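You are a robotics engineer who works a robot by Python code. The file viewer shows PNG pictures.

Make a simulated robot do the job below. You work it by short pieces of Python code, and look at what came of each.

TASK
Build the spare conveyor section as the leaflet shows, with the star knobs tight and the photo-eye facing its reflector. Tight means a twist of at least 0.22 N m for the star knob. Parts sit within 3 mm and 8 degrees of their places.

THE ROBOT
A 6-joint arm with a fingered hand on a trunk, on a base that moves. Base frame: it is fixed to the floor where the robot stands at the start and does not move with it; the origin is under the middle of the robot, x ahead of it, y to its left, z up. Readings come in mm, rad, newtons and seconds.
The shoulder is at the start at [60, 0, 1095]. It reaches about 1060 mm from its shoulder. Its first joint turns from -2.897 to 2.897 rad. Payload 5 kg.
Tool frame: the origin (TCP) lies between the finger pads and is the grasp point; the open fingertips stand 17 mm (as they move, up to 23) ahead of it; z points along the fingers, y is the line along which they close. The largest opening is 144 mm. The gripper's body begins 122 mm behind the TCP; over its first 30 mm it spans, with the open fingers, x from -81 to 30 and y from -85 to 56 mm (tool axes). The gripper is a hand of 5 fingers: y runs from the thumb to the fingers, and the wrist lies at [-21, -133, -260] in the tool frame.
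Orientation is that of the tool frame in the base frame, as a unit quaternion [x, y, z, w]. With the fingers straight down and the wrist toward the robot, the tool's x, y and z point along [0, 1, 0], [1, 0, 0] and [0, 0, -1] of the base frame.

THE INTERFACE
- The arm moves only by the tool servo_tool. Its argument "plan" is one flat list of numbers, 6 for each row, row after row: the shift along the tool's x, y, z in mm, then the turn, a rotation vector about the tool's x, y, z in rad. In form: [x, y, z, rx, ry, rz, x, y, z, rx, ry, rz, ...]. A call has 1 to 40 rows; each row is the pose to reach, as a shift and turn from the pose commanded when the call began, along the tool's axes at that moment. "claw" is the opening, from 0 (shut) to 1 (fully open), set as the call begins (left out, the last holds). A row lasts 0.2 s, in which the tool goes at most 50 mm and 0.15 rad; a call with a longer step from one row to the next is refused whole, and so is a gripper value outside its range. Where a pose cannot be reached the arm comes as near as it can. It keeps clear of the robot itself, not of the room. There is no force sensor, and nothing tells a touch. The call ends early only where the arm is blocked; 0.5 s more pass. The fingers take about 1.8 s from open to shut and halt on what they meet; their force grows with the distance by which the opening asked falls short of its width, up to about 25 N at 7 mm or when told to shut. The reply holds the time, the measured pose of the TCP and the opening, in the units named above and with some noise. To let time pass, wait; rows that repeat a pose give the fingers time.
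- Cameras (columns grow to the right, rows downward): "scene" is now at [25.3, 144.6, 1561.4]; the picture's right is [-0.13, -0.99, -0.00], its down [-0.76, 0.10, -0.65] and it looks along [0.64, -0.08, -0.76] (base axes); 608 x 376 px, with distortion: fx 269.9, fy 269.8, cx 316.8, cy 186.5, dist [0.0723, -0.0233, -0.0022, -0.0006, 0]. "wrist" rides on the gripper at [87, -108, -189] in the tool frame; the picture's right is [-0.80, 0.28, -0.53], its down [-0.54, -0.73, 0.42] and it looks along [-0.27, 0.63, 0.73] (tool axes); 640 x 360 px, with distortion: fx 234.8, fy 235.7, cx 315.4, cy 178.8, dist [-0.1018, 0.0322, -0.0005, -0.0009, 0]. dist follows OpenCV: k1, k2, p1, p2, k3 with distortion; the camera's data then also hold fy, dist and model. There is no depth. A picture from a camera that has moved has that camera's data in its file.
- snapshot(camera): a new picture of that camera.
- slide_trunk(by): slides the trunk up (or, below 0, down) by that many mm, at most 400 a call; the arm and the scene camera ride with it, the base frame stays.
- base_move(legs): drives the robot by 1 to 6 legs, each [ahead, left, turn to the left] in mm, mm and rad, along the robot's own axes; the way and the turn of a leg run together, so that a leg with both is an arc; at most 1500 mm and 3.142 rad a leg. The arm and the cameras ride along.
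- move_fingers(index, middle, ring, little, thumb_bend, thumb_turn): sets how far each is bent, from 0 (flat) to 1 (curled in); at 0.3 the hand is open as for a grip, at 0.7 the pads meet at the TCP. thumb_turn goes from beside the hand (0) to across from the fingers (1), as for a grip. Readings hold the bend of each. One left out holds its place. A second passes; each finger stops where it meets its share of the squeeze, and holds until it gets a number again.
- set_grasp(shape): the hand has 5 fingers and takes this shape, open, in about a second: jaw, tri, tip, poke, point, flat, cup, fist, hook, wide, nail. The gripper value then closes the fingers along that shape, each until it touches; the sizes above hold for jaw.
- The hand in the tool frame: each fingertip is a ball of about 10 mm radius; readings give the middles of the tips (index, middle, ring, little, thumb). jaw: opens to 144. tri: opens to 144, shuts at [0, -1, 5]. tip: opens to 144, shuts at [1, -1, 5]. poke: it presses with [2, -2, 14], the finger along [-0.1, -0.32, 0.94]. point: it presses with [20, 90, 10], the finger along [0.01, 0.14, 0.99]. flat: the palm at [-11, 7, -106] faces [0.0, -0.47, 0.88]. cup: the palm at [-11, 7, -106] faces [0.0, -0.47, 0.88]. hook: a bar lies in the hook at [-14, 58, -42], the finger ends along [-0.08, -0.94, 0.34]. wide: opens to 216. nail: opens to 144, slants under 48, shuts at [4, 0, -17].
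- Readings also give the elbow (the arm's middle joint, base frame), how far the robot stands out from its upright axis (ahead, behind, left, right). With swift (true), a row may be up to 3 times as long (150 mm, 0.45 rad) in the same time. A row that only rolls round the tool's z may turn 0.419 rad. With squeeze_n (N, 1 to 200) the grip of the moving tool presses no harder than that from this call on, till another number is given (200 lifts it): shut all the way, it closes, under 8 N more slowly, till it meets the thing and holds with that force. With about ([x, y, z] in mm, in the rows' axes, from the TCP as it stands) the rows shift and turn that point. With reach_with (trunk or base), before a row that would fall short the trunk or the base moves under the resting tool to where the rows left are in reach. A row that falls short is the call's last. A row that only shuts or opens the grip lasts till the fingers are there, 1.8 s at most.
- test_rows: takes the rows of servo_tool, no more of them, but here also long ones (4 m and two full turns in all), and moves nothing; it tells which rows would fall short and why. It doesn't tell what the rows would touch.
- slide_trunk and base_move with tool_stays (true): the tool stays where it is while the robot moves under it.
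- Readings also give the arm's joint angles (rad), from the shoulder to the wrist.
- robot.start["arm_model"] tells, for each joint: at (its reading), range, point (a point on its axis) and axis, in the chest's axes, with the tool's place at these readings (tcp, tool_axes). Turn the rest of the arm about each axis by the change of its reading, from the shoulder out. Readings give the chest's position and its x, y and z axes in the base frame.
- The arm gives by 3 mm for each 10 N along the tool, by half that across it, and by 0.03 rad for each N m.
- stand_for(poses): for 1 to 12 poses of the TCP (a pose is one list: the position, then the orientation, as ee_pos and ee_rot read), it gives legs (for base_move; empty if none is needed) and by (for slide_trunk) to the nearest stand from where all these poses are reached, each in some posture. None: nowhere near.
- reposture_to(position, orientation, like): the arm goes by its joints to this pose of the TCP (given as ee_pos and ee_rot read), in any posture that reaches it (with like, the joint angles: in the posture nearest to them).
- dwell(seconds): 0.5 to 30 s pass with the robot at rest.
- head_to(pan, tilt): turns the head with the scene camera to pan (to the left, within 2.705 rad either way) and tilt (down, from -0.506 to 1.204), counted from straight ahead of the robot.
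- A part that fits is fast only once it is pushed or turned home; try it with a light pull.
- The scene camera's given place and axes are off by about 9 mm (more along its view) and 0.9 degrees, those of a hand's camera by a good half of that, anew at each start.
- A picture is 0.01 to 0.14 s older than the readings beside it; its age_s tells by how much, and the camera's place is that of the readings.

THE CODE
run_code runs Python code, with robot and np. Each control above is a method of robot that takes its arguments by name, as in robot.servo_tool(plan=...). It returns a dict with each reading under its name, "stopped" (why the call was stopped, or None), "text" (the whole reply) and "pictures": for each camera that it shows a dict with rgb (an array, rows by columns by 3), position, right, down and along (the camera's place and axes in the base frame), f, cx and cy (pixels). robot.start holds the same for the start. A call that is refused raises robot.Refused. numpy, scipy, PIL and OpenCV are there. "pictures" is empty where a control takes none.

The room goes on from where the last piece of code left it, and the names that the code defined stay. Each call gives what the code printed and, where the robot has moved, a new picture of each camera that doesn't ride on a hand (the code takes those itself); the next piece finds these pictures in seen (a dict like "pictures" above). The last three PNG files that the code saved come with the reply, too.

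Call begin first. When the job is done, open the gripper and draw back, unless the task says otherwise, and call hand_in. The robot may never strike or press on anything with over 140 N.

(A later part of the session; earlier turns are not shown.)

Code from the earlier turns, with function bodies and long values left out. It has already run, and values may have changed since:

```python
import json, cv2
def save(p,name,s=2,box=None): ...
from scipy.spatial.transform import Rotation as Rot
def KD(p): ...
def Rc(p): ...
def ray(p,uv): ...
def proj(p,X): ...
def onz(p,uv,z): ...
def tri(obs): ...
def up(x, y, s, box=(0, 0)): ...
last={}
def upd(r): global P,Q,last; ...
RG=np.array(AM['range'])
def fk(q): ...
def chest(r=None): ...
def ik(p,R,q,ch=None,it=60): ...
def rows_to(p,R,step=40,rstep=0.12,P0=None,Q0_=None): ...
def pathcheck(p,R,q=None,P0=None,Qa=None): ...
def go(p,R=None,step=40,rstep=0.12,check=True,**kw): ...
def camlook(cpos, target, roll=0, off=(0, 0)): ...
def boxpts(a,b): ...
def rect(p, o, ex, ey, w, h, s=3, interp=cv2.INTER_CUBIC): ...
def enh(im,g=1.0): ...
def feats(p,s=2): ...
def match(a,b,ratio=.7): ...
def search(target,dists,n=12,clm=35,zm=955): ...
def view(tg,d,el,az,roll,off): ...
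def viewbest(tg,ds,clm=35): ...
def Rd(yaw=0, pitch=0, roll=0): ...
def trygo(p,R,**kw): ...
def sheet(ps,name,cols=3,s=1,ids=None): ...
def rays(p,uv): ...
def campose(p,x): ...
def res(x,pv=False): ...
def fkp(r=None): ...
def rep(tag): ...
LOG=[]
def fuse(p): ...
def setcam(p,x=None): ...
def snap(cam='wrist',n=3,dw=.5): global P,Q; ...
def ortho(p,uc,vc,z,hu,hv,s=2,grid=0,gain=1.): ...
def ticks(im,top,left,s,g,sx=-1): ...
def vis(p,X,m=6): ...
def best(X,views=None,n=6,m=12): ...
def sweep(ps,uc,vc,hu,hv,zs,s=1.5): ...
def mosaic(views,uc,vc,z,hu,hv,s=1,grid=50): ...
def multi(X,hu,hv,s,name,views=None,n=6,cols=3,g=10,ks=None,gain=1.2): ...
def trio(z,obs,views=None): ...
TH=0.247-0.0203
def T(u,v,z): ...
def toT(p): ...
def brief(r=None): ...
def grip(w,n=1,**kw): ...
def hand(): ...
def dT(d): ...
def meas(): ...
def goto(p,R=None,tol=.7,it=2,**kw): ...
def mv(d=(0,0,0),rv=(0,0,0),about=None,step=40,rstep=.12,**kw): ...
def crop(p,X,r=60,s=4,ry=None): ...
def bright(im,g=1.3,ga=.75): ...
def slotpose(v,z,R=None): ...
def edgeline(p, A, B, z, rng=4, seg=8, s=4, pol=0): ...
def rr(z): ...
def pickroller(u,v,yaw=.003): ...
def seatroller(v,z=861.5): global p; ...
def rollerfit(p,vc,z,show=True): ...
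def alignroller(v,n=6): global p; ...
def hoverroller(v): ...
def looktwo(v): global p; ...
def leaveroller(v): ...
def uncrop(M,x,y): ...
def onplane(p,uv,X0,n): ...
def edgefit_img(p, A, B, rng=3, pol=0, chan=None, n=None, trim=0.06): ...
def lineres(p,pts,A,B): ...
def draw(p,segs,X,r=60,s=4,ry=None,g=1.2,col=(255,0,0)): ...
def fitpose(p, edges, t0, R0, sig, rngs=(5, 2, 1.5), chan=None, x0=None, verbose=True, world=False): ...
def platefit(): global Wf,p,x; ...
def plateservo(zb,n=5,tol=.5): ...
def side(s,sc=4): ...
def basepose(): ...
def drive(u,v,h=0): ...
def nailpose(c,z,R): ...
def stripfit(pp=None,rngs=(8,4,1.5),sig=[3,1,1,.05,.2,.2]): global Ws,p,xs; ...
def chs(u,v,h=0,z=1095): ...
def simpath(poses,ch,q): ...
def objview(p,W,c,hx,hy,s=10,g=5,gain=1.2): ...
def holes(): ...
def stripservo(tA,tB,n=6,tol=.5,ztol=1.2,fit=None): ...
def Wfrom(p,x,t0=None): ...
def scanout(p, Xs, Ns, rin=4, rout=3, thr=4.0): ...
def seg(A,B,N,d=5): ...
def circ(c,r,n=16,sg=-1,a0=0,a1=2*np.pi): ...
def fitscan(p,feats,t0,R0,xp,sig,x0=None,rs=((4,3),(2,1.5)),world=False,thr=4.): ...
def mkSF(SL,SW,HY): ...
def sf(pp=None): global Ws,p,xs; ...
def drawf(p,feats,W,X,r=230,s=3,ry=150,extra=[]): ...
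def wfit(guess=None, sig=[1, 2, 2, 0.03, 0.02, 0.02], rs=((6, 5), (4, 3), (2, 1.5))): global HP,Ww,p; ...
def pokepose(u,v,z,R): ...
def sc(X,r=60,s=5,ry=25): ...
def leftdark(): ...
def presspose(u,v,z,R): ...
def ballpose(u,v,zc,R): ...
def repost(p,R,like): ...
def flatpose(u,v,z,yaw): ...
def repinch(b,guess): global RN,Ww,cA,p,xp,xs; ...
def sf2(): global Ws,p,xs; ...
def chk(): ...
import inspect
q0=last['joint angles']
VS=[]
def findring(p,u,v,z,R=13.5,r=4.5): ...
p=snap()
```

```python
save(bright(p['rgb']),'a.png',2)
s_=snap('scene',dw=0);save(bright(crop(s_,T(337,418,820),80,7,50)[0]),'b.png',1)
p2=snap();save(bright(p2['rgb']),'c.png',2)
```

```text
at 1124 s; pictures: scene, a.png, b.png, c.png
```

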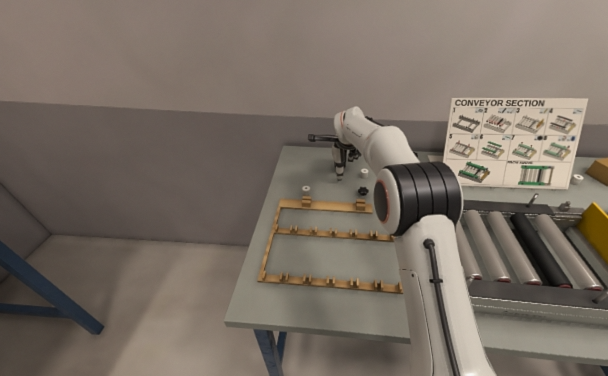

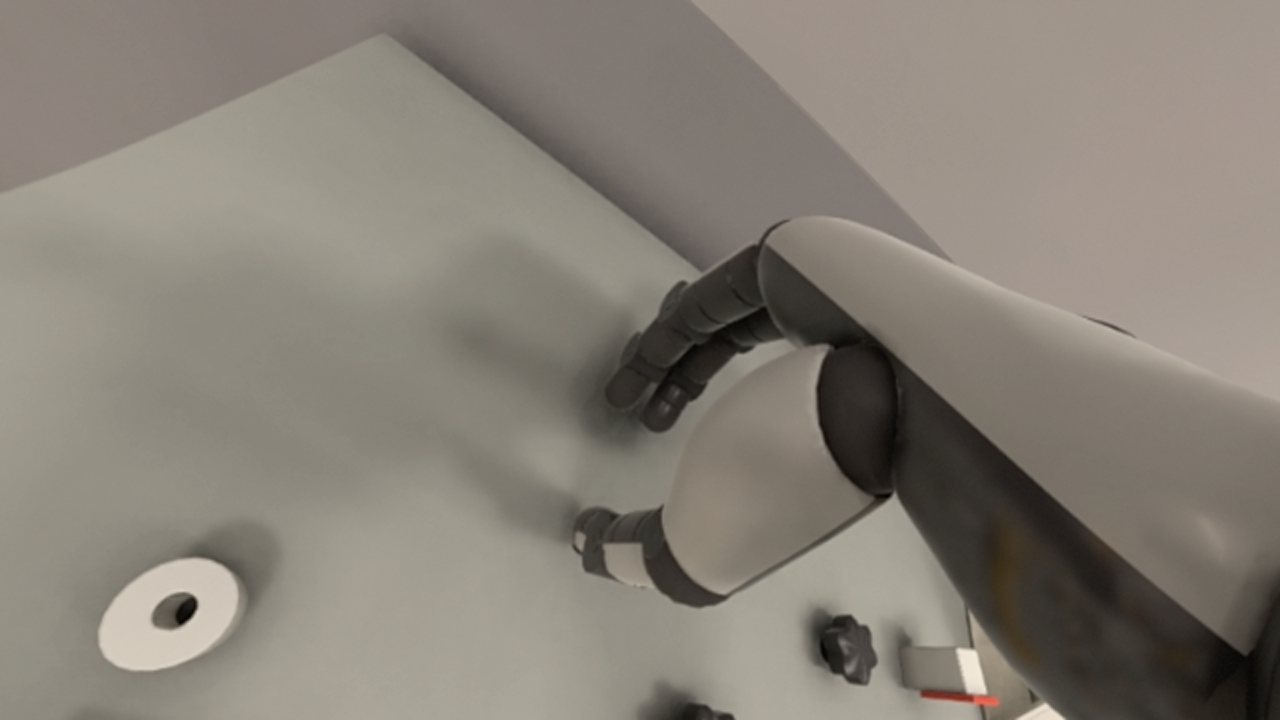

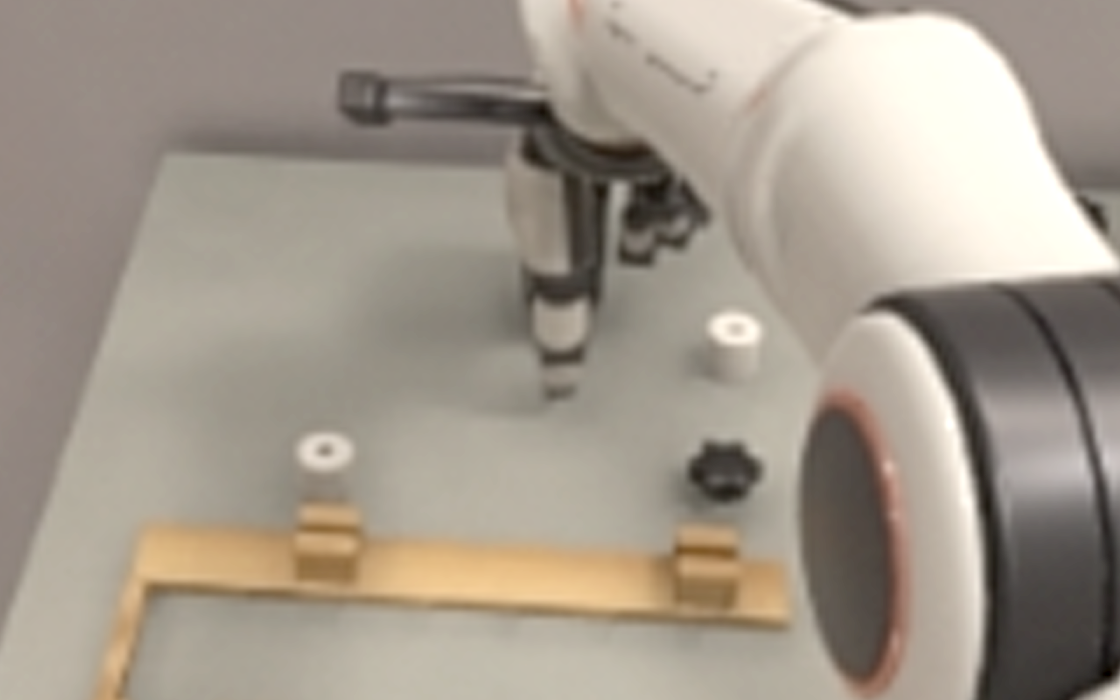

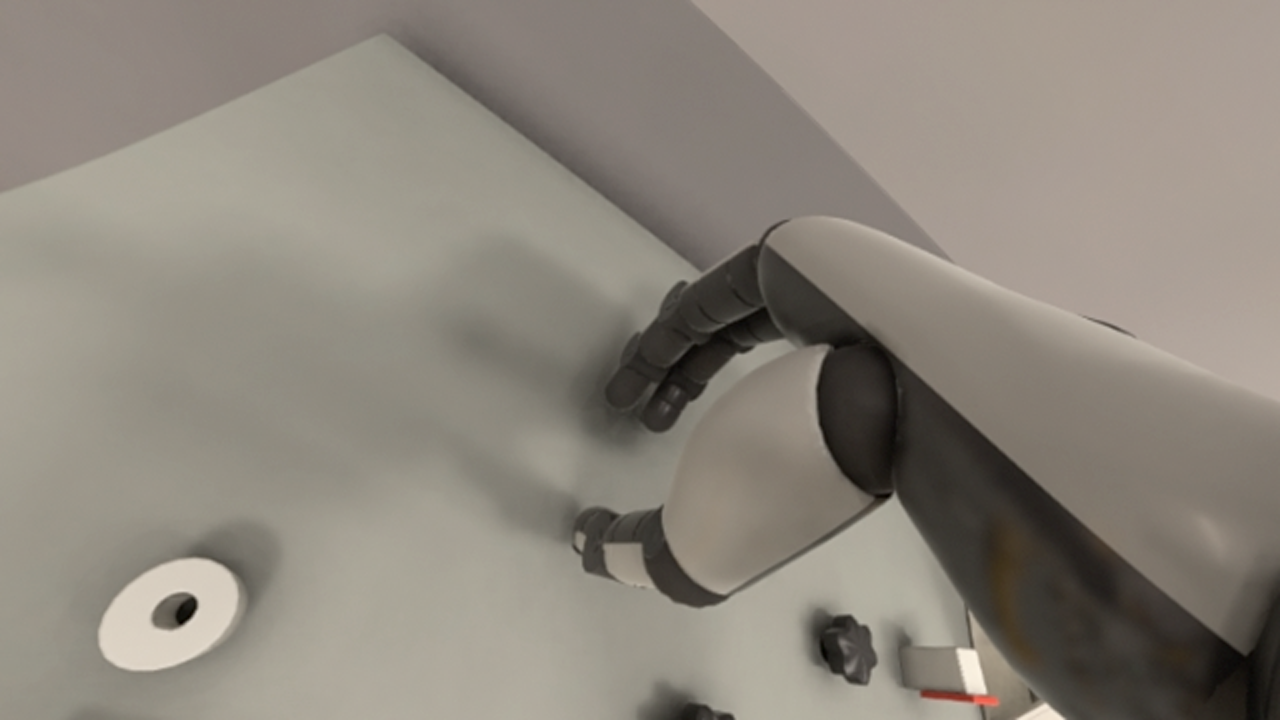

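```python
for l in LOG[-16:]: print(l if not isinstance(l,dict) else {k:v for k,v in l.items()})
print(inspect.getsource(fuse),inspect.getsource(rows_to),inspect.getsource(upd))
print(toT(onz(s_,(364,172),828)))
```

```text
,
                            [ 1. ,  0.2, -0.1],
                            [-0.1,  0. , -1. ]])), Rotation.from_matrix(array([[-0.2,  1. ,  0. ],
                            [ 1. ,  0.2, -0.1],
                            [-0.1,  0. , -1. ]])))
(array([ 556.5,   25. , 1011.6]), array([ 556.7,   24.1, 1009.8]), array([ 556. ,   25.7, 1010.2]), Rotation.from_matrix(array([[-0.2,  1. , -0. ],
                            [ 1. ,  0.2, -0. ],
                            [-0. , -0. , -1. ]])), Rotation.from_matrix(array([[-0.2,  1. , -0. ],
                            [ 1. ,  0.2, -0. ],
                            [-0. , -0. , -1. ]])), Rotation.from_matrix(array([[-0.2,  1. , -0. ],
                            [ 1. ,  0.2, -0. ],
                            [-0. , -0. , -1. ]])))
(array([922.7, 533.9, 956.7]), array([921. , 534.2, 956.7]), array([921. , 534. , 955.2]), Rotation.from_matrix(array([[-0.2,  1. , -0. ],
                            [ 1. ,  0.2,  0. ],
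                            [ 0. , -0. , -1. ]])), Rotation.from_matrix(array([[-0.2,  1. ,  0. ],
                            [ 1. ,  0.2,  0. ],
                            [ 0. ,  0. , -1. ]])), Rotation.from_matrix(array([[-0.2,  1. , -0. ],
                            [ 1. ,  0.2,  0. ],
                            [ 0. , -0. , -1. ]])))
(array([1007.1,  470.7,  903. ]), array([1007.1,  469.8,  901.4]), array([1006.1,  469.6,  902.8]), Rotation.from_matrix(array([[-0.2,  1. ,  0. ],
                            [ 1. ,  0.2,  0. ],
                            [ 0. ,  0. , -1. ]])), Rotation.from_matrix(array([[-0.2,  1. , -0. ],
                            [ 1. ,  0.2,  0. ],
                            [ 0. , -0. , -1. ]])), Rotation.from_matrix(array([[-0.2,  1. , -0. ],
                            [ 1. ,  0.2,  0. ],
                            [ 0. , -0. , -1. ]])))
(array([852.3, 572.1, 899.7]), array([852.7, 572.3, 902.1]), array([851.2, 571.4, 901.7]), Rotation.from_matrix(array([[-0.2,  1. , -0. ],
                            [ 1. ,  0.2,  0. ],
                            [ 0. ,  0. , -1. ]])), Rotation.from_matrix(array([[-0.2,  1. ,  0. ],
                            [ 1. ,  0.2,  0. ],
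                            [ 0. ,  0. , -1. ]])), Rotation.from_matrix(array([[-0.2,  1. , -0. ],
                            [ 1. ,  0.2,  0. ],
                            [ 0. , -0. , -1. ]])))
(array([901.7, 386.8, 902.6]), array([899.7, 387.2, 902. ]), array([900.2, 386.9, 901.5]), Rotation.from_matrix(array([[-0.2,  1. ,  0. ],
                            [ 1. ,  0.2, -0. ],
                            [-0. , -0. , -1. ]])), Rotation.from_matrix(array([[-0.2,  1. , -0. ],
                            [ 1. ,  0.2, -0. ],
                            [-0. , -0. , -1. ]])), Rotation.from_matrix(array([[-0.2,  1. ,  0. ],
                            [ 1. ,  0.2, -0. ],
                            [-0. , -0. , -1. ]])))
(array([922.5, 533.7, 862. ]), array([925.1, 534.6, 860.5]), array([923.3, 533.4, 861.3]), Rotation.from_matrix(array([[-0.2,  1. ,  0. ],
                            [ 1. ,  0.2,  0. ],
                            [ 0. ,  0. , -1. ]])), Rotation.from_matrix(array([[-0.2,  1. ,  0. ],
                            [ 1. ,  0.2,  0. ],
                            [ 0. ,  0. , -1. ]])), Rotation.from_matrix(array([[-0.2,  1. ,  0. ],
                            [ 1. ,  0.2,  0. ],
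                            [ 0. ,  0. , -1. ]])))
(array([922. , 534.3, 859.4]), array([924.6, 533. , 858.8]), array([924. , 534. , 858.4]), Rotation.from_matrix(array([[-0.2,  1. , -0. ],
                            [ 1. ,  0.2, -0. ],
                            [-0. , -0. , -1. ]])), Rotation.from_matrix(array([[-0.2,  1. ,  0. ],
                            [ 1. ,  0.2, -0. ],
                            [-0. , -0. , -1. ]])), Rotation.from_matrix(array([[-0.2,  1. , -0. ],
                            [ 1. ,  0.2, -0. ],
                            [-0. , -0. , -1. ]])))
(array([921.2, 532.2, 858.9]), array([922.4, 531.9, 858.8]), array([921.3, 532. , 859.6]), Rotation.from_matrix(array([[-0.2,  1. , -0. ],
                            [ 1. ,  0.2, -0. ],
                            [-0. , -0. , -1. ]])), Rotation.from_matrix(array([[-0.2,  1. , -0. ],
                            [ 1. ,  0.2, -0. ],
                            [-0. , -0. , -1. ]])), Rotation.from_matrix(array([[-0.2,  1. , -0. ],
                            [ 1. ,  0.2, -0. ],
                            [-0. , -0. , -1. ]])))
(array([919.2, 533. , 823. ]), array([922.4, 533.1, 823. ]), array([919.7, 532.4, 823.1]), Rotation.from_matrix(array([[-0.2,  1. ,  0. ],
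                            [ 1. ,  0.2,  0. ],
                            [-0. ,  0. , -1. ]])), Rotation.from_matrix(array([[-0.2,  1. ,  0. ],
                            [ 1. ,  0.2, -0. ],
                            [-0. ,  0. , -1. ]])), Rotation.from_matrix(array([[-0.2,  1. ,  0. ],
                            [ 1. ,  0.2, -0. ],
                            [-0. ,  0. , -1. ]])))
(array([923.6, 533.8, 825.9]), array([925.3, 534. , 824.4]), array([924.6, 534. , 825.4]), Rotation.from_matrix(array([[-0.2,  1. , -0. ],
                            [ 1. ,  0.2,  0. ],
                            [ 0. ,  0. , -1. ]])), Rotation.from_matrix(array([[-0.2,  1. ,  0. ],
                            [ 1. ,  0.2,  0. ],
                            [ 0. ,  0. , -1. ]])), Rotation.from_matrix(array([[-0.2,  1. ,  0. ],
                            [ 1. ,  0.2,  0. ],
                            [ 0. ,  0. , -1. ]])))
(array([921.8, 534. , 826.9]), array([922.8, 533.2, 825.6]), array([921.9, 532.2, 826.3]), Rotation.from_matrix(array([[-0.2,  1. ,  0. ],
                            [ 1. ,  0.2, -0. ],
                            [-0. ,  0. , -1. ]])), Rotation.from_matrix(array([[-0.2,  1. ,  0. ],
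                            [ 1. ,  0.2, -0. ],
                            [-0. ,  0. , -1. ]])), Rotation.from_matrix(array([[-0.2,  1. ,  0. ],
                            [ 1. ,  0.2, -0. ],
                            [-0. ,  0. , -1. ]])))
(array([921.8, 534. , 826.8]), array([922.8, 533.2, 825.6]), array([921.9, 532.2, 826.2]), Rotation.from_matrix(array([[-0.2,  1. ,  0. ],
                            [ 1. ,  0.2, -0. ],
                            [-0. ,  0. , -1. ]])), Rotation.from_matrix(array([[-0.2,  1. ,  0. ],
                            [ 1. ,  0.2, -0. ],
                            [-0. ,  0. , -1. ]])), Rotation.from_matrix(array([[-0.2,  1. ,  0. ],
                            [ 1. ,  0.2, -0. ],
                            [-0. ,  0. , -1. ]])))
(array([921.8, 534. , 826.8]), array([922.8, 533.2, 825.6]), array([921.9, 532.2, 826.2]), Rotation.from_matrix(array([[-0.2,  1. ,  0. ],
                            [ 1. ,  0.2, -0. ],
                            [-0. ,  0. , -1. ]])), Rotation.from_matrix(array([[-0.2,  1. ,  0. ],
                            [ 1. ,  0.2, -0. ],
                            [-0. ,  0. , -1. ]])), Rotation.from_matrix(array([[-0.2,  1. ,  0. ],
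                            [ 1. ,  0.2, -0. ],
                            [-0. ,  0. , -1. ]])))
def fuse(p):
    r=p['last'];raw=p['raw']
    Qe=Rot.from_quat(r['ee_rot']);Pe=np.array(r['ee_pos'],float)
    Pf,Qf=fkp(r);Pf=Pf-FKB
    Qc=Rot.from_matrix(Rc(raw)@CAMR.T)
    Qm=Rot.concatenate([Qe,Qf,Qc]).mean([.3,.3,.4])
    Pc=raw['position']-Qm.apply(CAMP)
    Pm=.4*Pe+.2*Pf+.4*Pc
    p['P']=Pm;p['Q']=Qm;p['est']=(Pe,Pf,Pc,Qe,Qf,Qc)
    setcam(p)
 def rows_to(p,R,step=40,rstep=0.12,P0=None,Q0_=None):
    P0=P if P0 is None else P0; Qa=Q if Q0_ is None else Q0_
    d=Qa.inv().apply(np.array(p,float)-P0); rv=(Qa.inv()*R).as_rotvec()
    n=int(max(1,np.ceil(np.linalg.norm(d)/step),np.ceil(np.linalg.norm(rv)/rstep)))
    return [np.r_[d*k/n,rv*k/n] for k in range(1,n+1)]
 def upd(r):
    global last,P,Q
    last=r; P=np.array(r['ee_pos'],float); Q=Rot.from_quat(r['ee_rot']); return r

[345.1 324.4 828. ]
at 1124 s; pictures: none, as the robot has not moved
```

```python
go(T(336,418,900),Rd(0),step=20)
VS=[]
for X,y in [((340,330,900),0),((380,260,900),0)]:
    if trygo(T(*X),Rd(y)): VS.append(snap())
sheet([ortho(v,345,324,828,30,30,6,10,1.0) for v in VS],'a.png',3);sheet(VS,'b.png',2)
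for v_ in VS: print(findring(v_,345,324,828))
```

```text
(array([345.6, 323.3, 828. ]), [(2, -0.1), (2, 0.1)], 0.11)
(array([341.9, 324. , 828. ]), [(2, -0.0), 0], 0.01)
at 1129 s; pictures: scene, a.png, b.png
```

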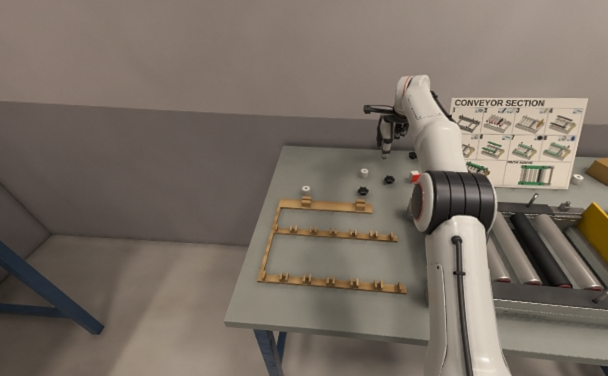

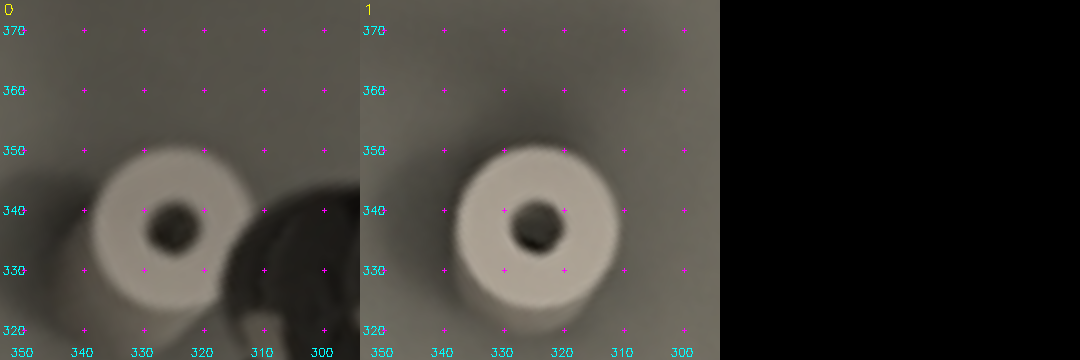

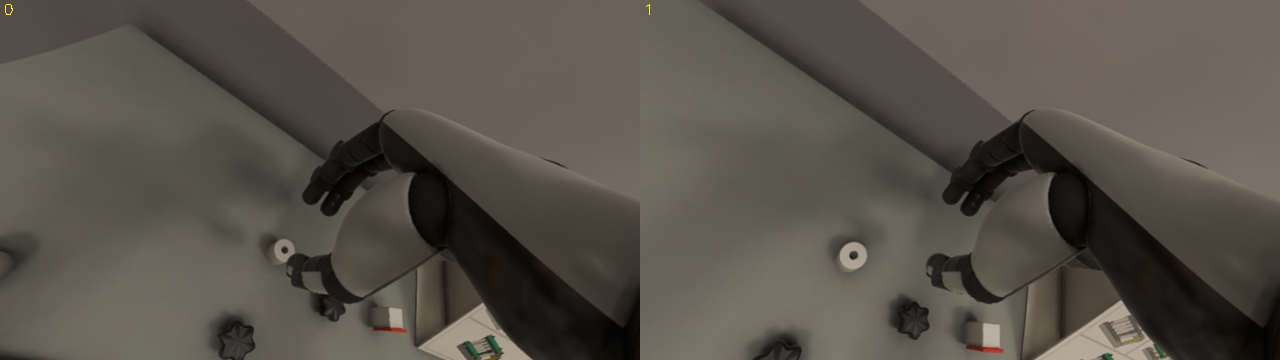

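```python
import warnings;warnings.filterwarnings('ignore')
for v_ in VS: print(findring(v_,337.3,324.7,828))
go(T(335.7,324.7,900),Rd(0))
go(T(335.7,324.7,855),Rd(0));p=snap();r_=findring(p,337.3,324.7,828);print(r_)
if r_[1][0] and np.linalg.norm(r_[0][:2]-[337.3,324.7])<3:
    go(T(335.7,324.7,824.5),Rd(0),step=10)
p=snap();print(findring(p,337.3,324.7,828));brief();hand()
save(bright(crop(p,T(337.3,324.7,820),60,6)[0]),'a.png',1)
```

```text
(array([336.9, 325.1, 828. ]), [(19, 0.0), (9, -0.4)], 0.13)
(array([337.2, 324.4, 828. ]), [(9, 0.0), (10, -0.2)], 0.14)
(array([337.2, 324.8, 828. ]), [(25, 0.1), (12, -0.3)], 0.13)
(array([337.3, 324.3, 828. ]), [(28, 0.0), (11, -0.3)], 0.09)
t 1133.1 T [336.8 325.1 826.5] w 51.4 q [-0.07, 0.78, 0.0, 1.15, -0.26, 0.66, -0.04] 
tri 51.4 [0.55, 0.56, 0.95, 0.96, 0.56, 1.0] [[12.3, 36.3, 6.5], [-11.8, 35.9, 5.2], [-34.9, -9.0, -79.2], [-50.7, -12.7, -88.3], [-0.6, -37.1, 4.3]]
at 1133 s; pictures: scene, a.png
```

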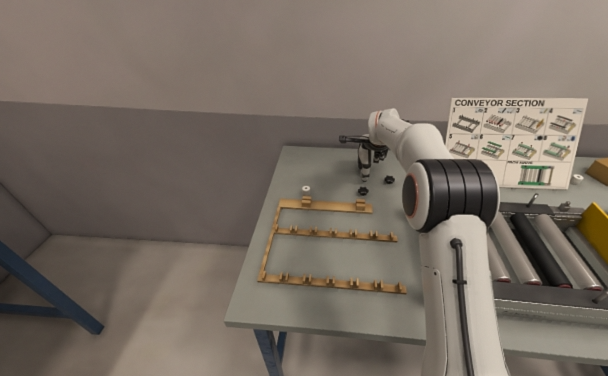

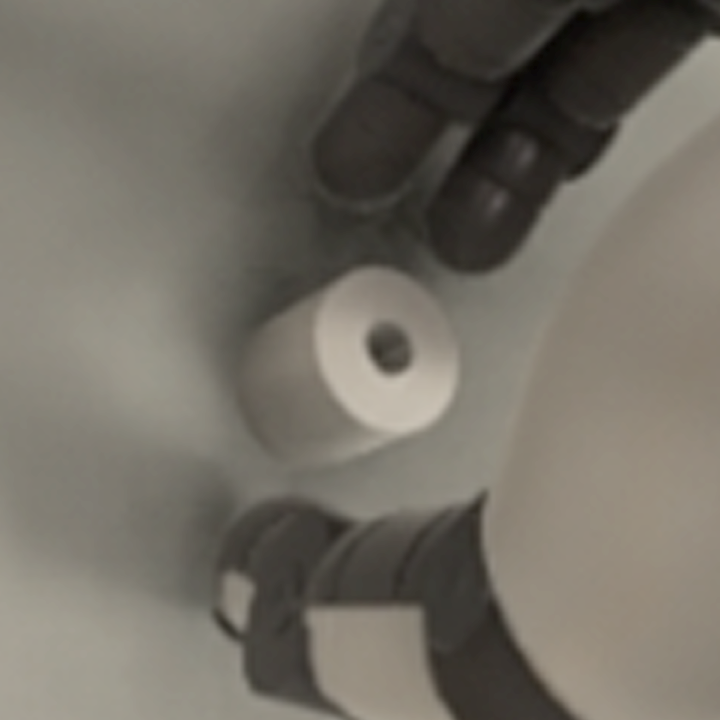

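```python
mv((-.8,-.6,-3),step=3)
grip(30,1);grip(16,3);upd(robot.dwell(seconds=1));hand()
p=snap();print(findring(p,337.3,324.7,828));pa=p
mv((0,0,40),step=8)
p=snap();hand();brief()
sheet([bright(crop(x,x['P'],50,6)[0]) for x in (pa,p)],'a.png',2)
```

```text
tri 19.2 [0.66, 0.66, 1.0, 1.0, 0.64, 1.0] [[13.1, 17.4, 4.9], [-12.2, 17.4, 4.7], [-34.4, -6.3, -92.8], [-51.4, -6.6, -99.7], [0.6, -20.4, 2.1]]
(array([336.7, 325.3, 828. ]), [(20, -0.1), (12, -0.4)], 0.17)
tri 19.5 [0.66, 0.66, 1.0, 1.0, 0.64, 1.0] [[11.3, 18.0, 5.3], [-12.2, 17.4, 4.7], [-34.4, -6.3, -92.8], [-51.4, -6.6, -99.7], [-0.1, -19.5, 4.2]]
t 1140.2 T [335.6 325.7 861.6] w 19.5 q [-0.07, 0.75, 0.0, 1.11, -0.27, 0.74, -0.07]
at 1140 s; pictures: scene, a.png
```

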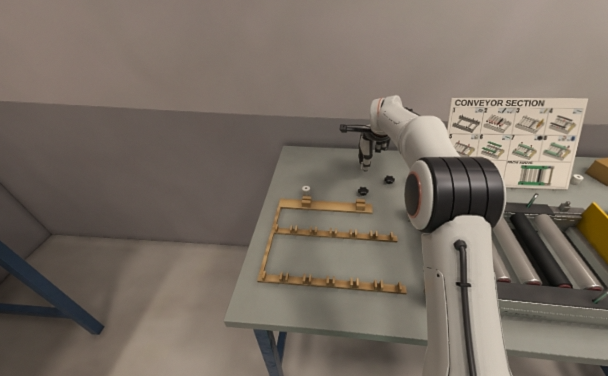

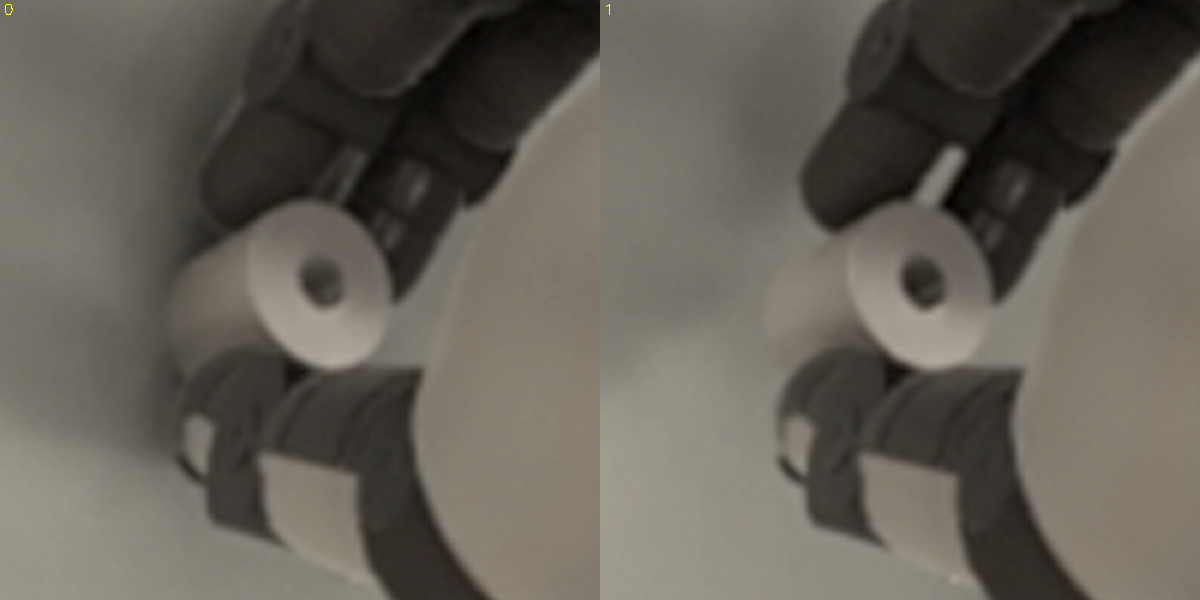

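```python
RING=[circ((0,0,0),13.5,28,1),circ((0,0,0),4.2,12,-1)]
def seat(pa,u,v,z):
    r=findring(pa,u,v,z)[0]
    return pa['Q'].inv().apply(T(*r)-pa['P']),pa['Q'].inv()*Rd(0)
def ringin(p,t0,R0,F=None):
    x,W,info,mad=fitscan(p,F or RING,t0,R0,np.zeros(6),[4,4,.02,.001,.001,.001],rs=((3,3),(1.5,1.5)))
    return x,W,info,mad
def findstud(p,u,v,z=925,r=3.6):
    x,W,info,mad=fitscan(p,[circ((0,0,0),r,16,1)],T(u,v,z),Rot.from_rotvec([0,0,TH]),np.zeros(6),[3,3,.02,.001,.001,.001],rs=((2,3),(1.2,1.2)),world=True,thr=6)
    return toT(W([0,0,0])),info,round(mad,2)
t0s,R0s=seat(pa,337,325,828);print(t0s,R0s.as_rotvec()*1e3)
def spc(p):
    x,W,info,mad=ringin(p,t0s,R0s);b=toT(W([0,0,27]));print('shift',x[:2],'top',toT(W([0,0,0])),'bottom',b,info,round(mad,2));return b,x
spc(p)
def spose(u,v,zb,yaw=0):
    R=Rd(yaw)*R0s.inv()
    return T(u,v,zb+27)-R.apply(t0s),R
mv((0,0,120))
go(*spose(141.7,129.7,960))
go(*spose(141.7,129.7,940),step=10)
p=snap();spc(p);print(findstud(p,141.7,129.7))
sheet([bright(crop(p,p['P'],50,6)[0]),ortho(p,141.7,129.7,925,15,15,20,5)],'a.png',2)
```

```text
[ 0.4  1.3 -6. ] [1.2 4.  2. ]
shift [-0.4  0. ] top [336.9 325.7 867.6] bottom [336.9 325.7 840.6] [(20, -0.1), (9, -0.1)] 0.11
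shift [-0.6  0.2] top [142.9 130.  965.7] bottom [142.7 130.1 938.7] [(23, -0.0), (9, -0.0)] 0.12
(array([139.9, 129.4, 925. ]), [(2, -0.0)], 0.02)
at 1144 s; pictures: scene, a.png
```

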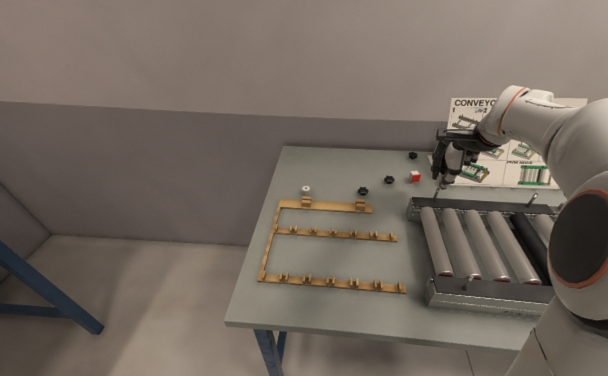

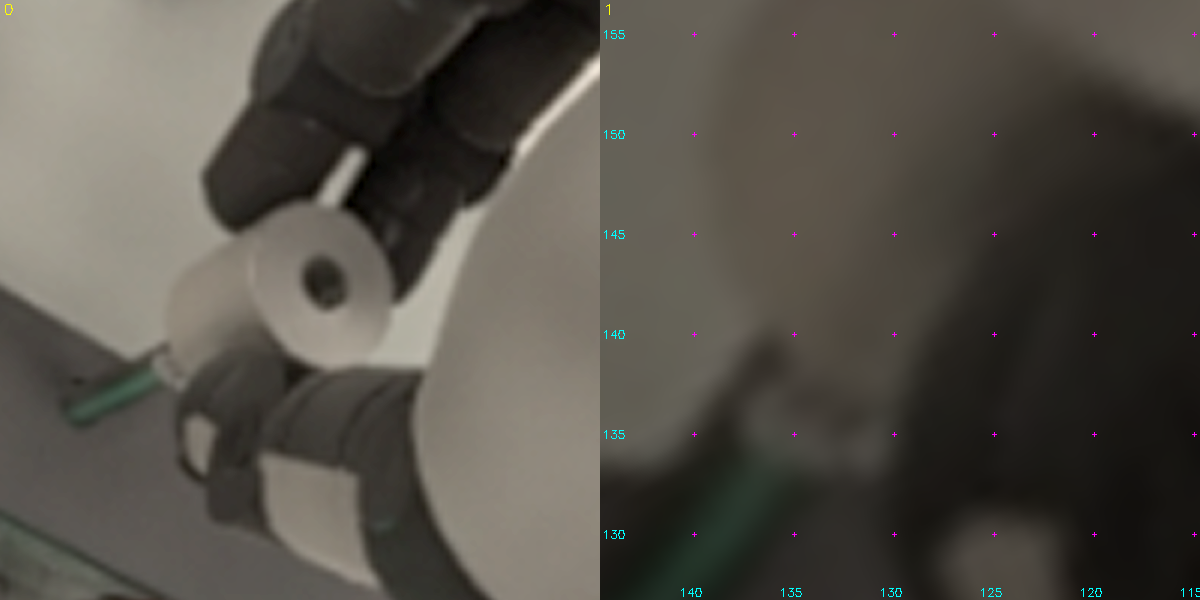

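```python
def sservo(u,v,zb,n=4,tol=.45,ztol=1.2):
    global p
    for i in range(n):
        p=snap();b,x=spc(p);e=np.array([u,v,zb])-b
        if np.linalg.norm(e[:2])<tol and abs(e[2])<ztol: return True
        mv(e*np.array([.7,.7,1 if abs(e[2])>3 else .7]),step=4)
    p=snap();spc(p);return False
sservo(141.7,129.7,929)
im0=bright(crop(p,p['P'],50,6)[0])
mv((0,0,-9),step=1.5)
p=snap();spc(p);hand()
sheet([im0,bright(crop(p,p['P'],50,6)[0])],'a.png',2)
```

```text
shift [-0.6  0.2] top [142.9 130.  965.8] bottom [142.7 130.1 938.8] [(24, -0.0), (10, -0.0)] 0.12
shift [-0.6  0.2] top [140.9 129.8 954.7] bottom [140.6 129.9 927.7] [(23, -0.0), (8, -0.0)] 0.11
shift [-0.6 -0.2] top [141.1 129.  955.9] bottom [140.9 129.2 928.9] [(22, -0.0), (8, 0.0)] 0.09
shift [-0.5  0.2] top [141.4 129.2 955.9] bottom [141.2 129.3 928.9] [(21, -0.0), (9, -0.0)] 0.08
shift [-0.5  0.2] top [141.4 129.2 955.9] bottom [141.1 129.3 928.9] [(20, -0.0), (8, -0.0)] 0.07
shift [-0.4  0.2] top [142.4 129.4 946.9] bottom [142.2 129.5 919.9] [(23, 0.0), (10, -0.0)] 0.11
tri 19.3 [0.66, 0.66, 1.0, 1.0, 0.64, 1.0] [[13.0, 18.0, 4.7], [-12.0, 18.0, 5.2], [-34.4, -6.3, -92.8], [-51.4, -6.6, -99.7], [0.2, -20.3, 4.2]]
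at 1151 s; pictures: scene, a.png
```

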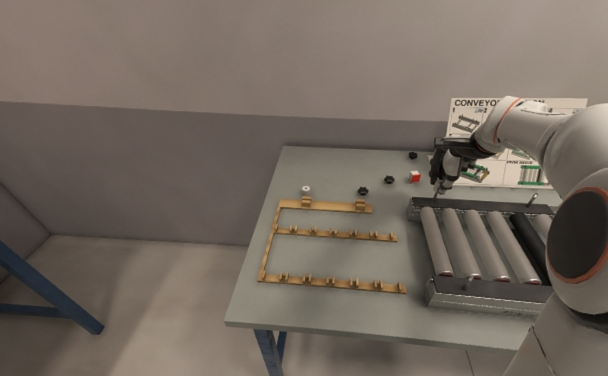

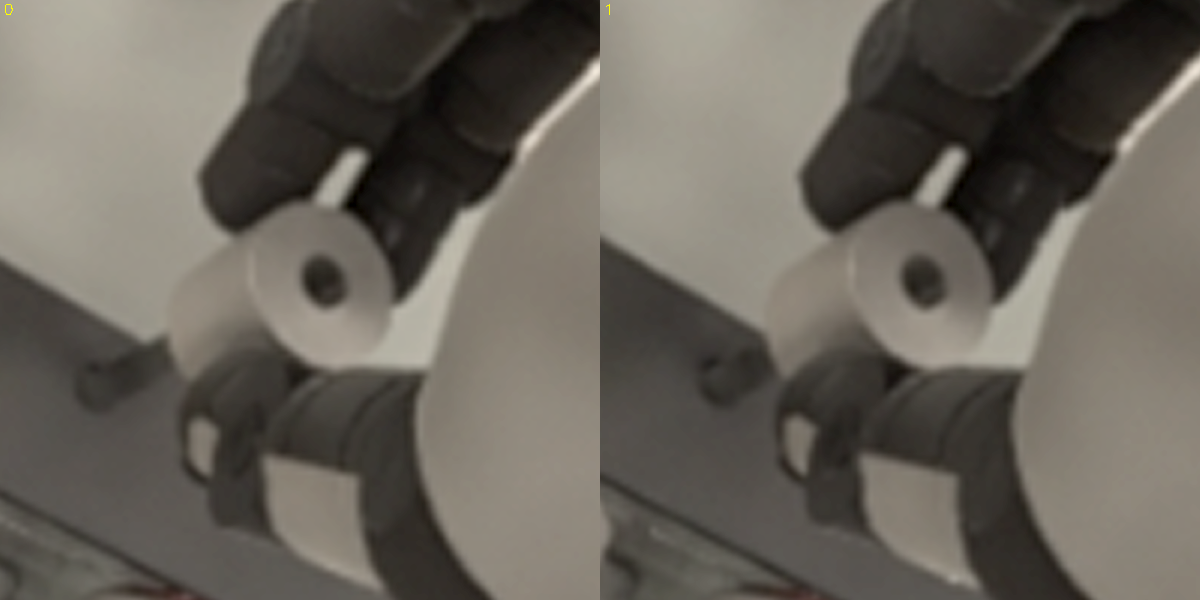

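```python
def sdown(u,v,zs):
    global p
    b,x0=spc(p)
    for z in zs:
        e=np.array([u,v,z])-b
        mv(e*np.array([.6,.6,1]),step=3);p=snap();b,x=spc(p)
        if np.linalg.norm(x[:2]-x0[:2])>1.6: print('pushed');return False
    return True
ok=sdown(141.7,129.7,(910,895,876))
im0=bright(crop(p,p['P'],50,6)[0])
if ok:
    grip(42,3);mv((0,0,75),step=15)
p=snap();print(findring(p,141.7,129.7,898))
sheet([im0,bright(crop(p,T(141.7,129.7,890),50,6)[0])],'a.png',2)
```

```text
shift [-0.4  0.2] top [142.4 129.4 946.9] bottom [142.2 129.5 919.9] [(23, 0.0), (10, -0.0)] 0.11
shift [ 0.1 -0.2] top [142.3 131.1 937.1] bottom [142.1 131.2 910.1] [(20, -0.1), (9, 0.0)] 0.1
shift [0.1 0. ] top [142.4 129.4 923. ] bottom [142.1 129.5 896. ] [(21, -0.1), (8, 0.3)] 0.15
shift [-0.1 -0.1] top [141.5 129.5 902.4] bottom [141.3 129.6 875.4] [(20, -0.1), (6, 0.4)] 0.26
(array([143.1, 128.5, 898. ]), [(18, -0.1), (3, 0.0)], 0.1)
at 1161 s; pictures: scene, a.png
```

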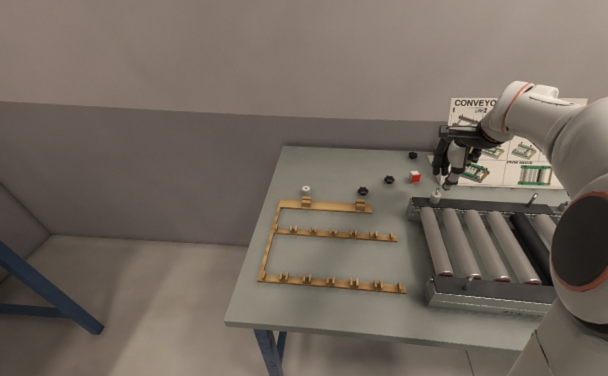

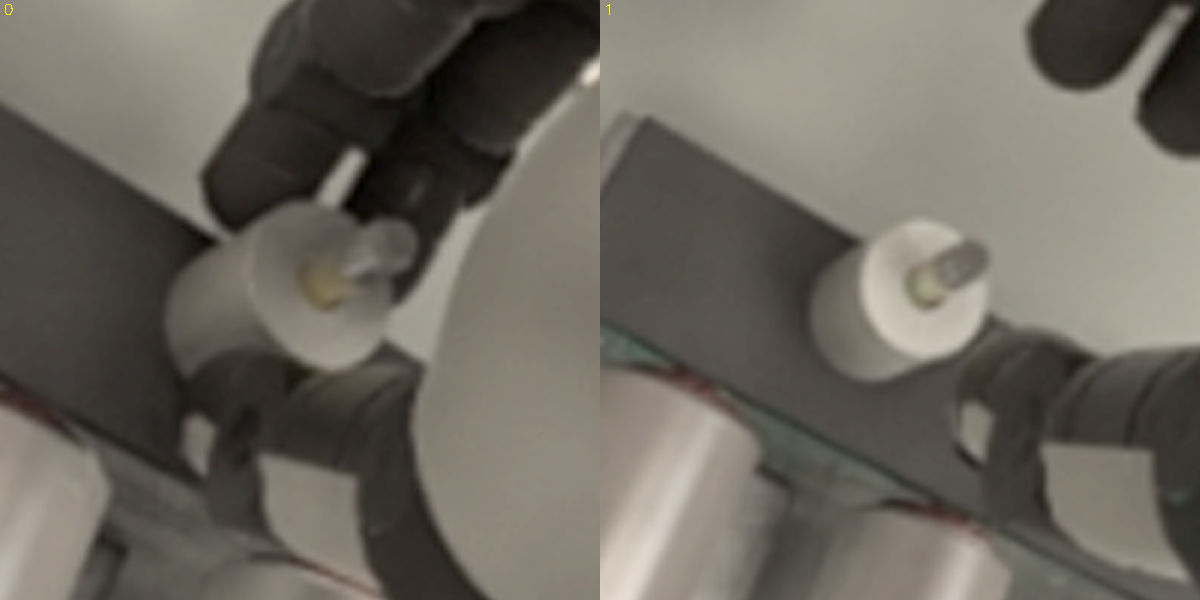

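```python
VS=[p]
for X,y in [((200,60,990),0),((130,220,980),0),((60,100,975),0),((20,130,950),0)]:
    if trygo(T(*X),Rd(y)): VS.append(snap())
obs=[]
for v_ in VS:
    r=findring(v_,142,129.5,900);print(r);
    if r[1][0] and r[1][0][0]>10: obs.append((v_,proj(v_,T(*r[0]))[0]))
X,e=tri(obs);print(toT(X),e)
cs=lambda z:[T(141.7+13.5*np.cos(a),129.7+13.5*np.sin(a),z) for a in np.linspace(0,2*np.pi,24,endpoint=False)]
def dots(p,Xs,X,r=25,s=10):
    im,M=crop(p,X,r,s);im=np.ascontiguousarray(bright(im))
    for x,y in proj(p,np.array(Xs))@M[:,:2].T+M[:,2]: cv2.circle(im,(int(round(x)),int(round(y))),1,(255,0,0),-1)
    return im
sheet([dots(v_,cs(871)+cs(898),T(141.7,129.7,890)) for v_ in VS],'a.png',3)
```

```text
(array([142.4, 129.1, 900. ]), [(17, -0.0), (3, 0.1)], 0.08)
(array([141.9, 128.5, 900. ]), [(26, -0.1), (1, 0.0)], 0.13)
(array([142. , 129.5, 900. ]), [0, 0], nan)
(array([142.8, 128.3, 900. ]), [(19, 0.1), (4, -0.2)], 0.18)
(array([144.1, 127.9, 900. ]), [(9, 0.1), (5, 0.0)], 0.23)
[142.  128.8 900.8] [0.6, 0.3, 0.4]
at 1168 s; pictures: scene, a.png
```

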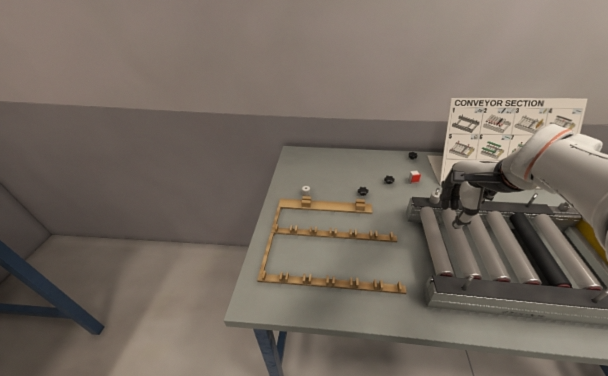

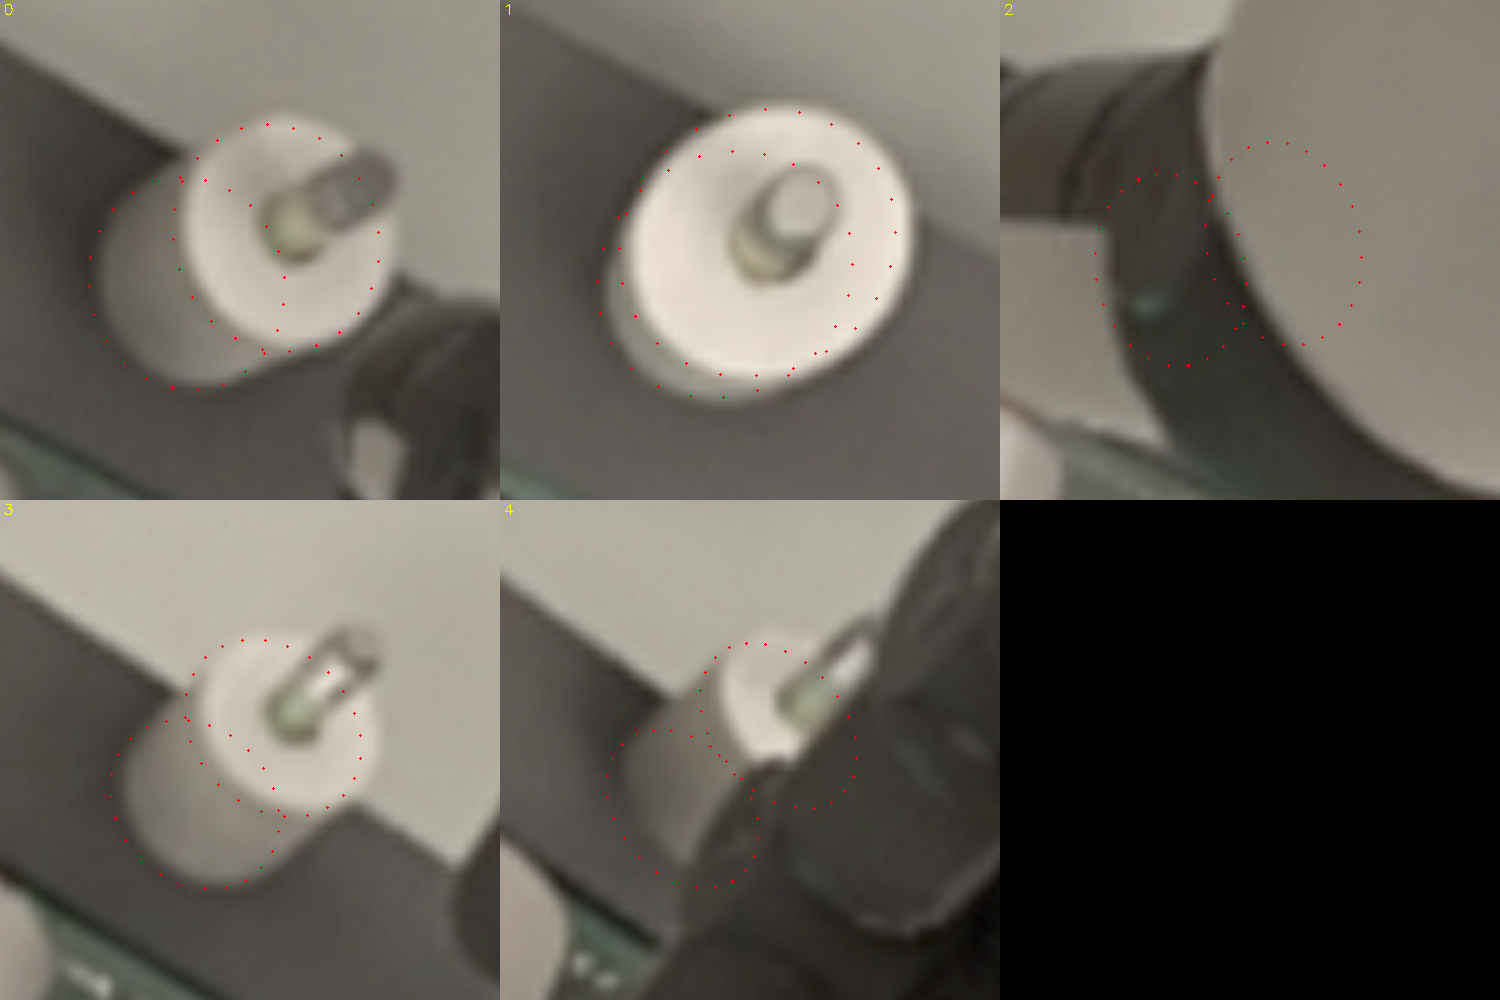

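```python
go(T(20,130,1000),Rd(0))
VS=[]
for X,y in [((220,400,980),0),((300,450,920),0),((230,500,920),0)]:
    if trygo(T(*X),Rd(y)): VS.append(snap())
sheet([ortho(v,200,534,828,80,80,3.5,20,1.1) for v in VS],'a.png',3)
for v_ in VS: print(findring(v_,219,534,828))
```

```text
(array([219.2, 532.9, 828. ]), [(17, -0.0), (12, -0.3)], 0.09)
(array([217.7, 532.7, 828. ]), [(6, -0.0), (7, -0.3)], 0.08)
(array([217.6, 532.6, 828. ]), [(13, 0.1), (11, -0.3)], 0.11)
at 1176 s; pictures: scene, a.png
```

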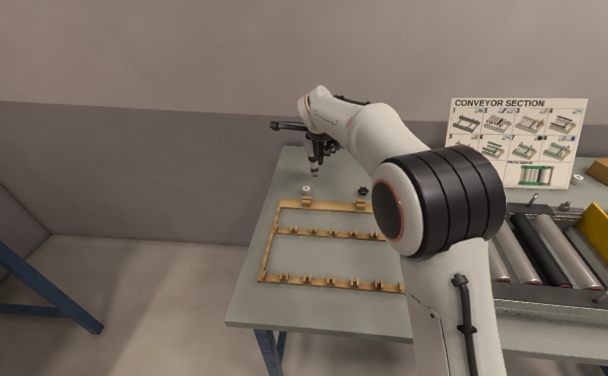

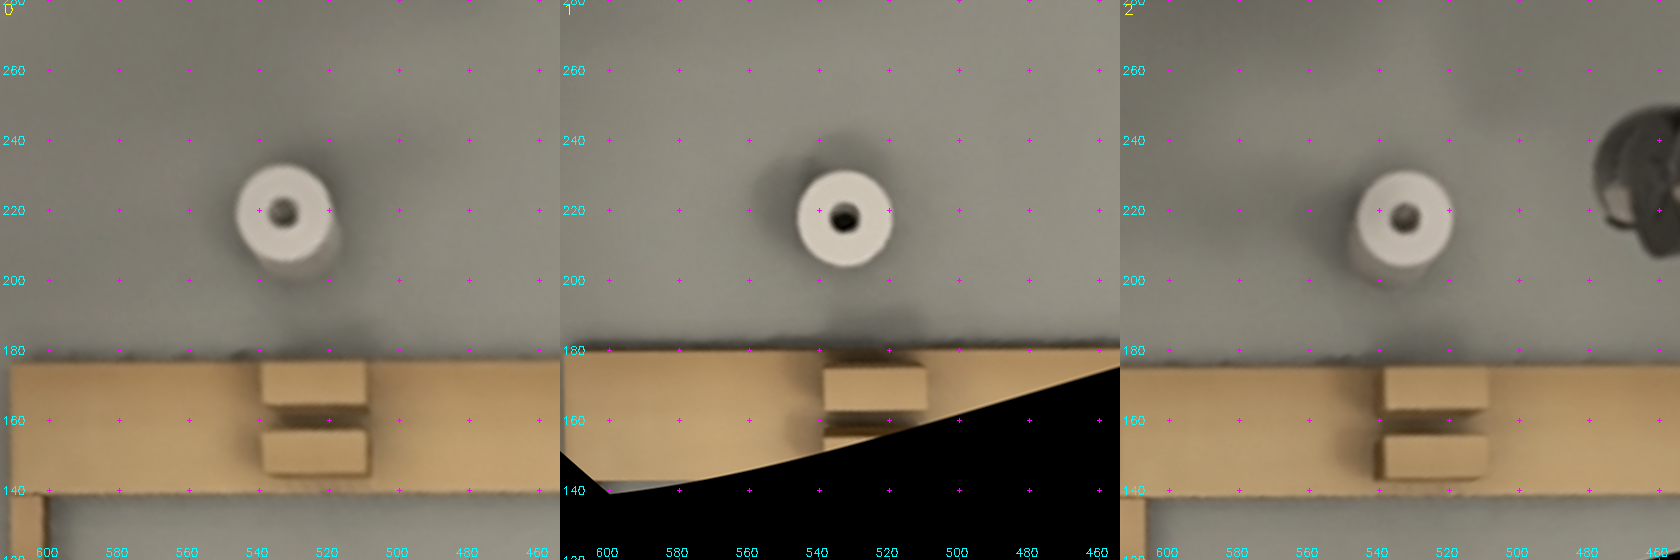

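```python
def seat(pa,u,v,z,yaw=0):
    r=findring(pa,u,v,z)[0]
    return pa['Q'].inv().apply(T(*r)-pa['P']),pa['Q'].inv()*Rd(yaw)
def spick(u,v,yaw):
    global p,t0s,R0s
    R=Rd(yaw);off=-R.apply([0.3,1.3,0])
    grip(44,1)
    assert trygo(T(u,v,900)+off,R)
    go(T(u,v,856)+off,R);p=snap();r=findring(p,u,v,828);print(r)
    assert r[1][0] and r[1][0][0]>8 and np.linalg.norm(r[0][:2]-[u,v])<3
    u,v=r[0][:2]
    go(T(u,v,823)+off,R,step=10);p=snap();r=findring(p,u,v,828);print(r,toT(P))
    assert r[1][0] and r[1][0][0]>8 and np.linalg.norm(r[0][:2]-[u,v])<3
    grip(30,1);grip(16,3);upd(robot.dwell(seconds=1))
    pa=snap();t0s,R0s=seat(pa,u,v,828,yaw);print(t0s,R0s.as_rotvec()*1e3)
    mv((0,0,40),step=8);p=snap();spc(p);hand()
    sheet([bright(crop(x,x['P'],50,6)[0]) for x in (pa,p)],'a.png',2)
spick(218,532.7,.9)
```

```text
(array([216.6, 532. , 828. ]), [(23, 0.0), (10, -0.2)], 0.12)
(array([217.2, 532.3, 828. ]), [(14, 0.0), (12, -0.2)], 0.07) [215.8 531.9 823.9]
[-1.4  1.4 -4.1] [0.1 2.  4. ]
shift [0.3 0.2] top [216.8 533.  867.2] bottom [216.8 533.  840.2] [(12, -0.0), (5, -0.3)] 0.19
tri 17.0 [0.65, 0.64, 0.99, 1.0, 0.65, 1.0] [[11.8, 17.9, 5.3], [-12.4, 20.2, 6.2], [-35.0, -8.3, -87.4], [-50.0, -10.1, -95.0], [0.0, -21.1, 5.0]]
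at 1189 s; pictures: scene, a.png
```

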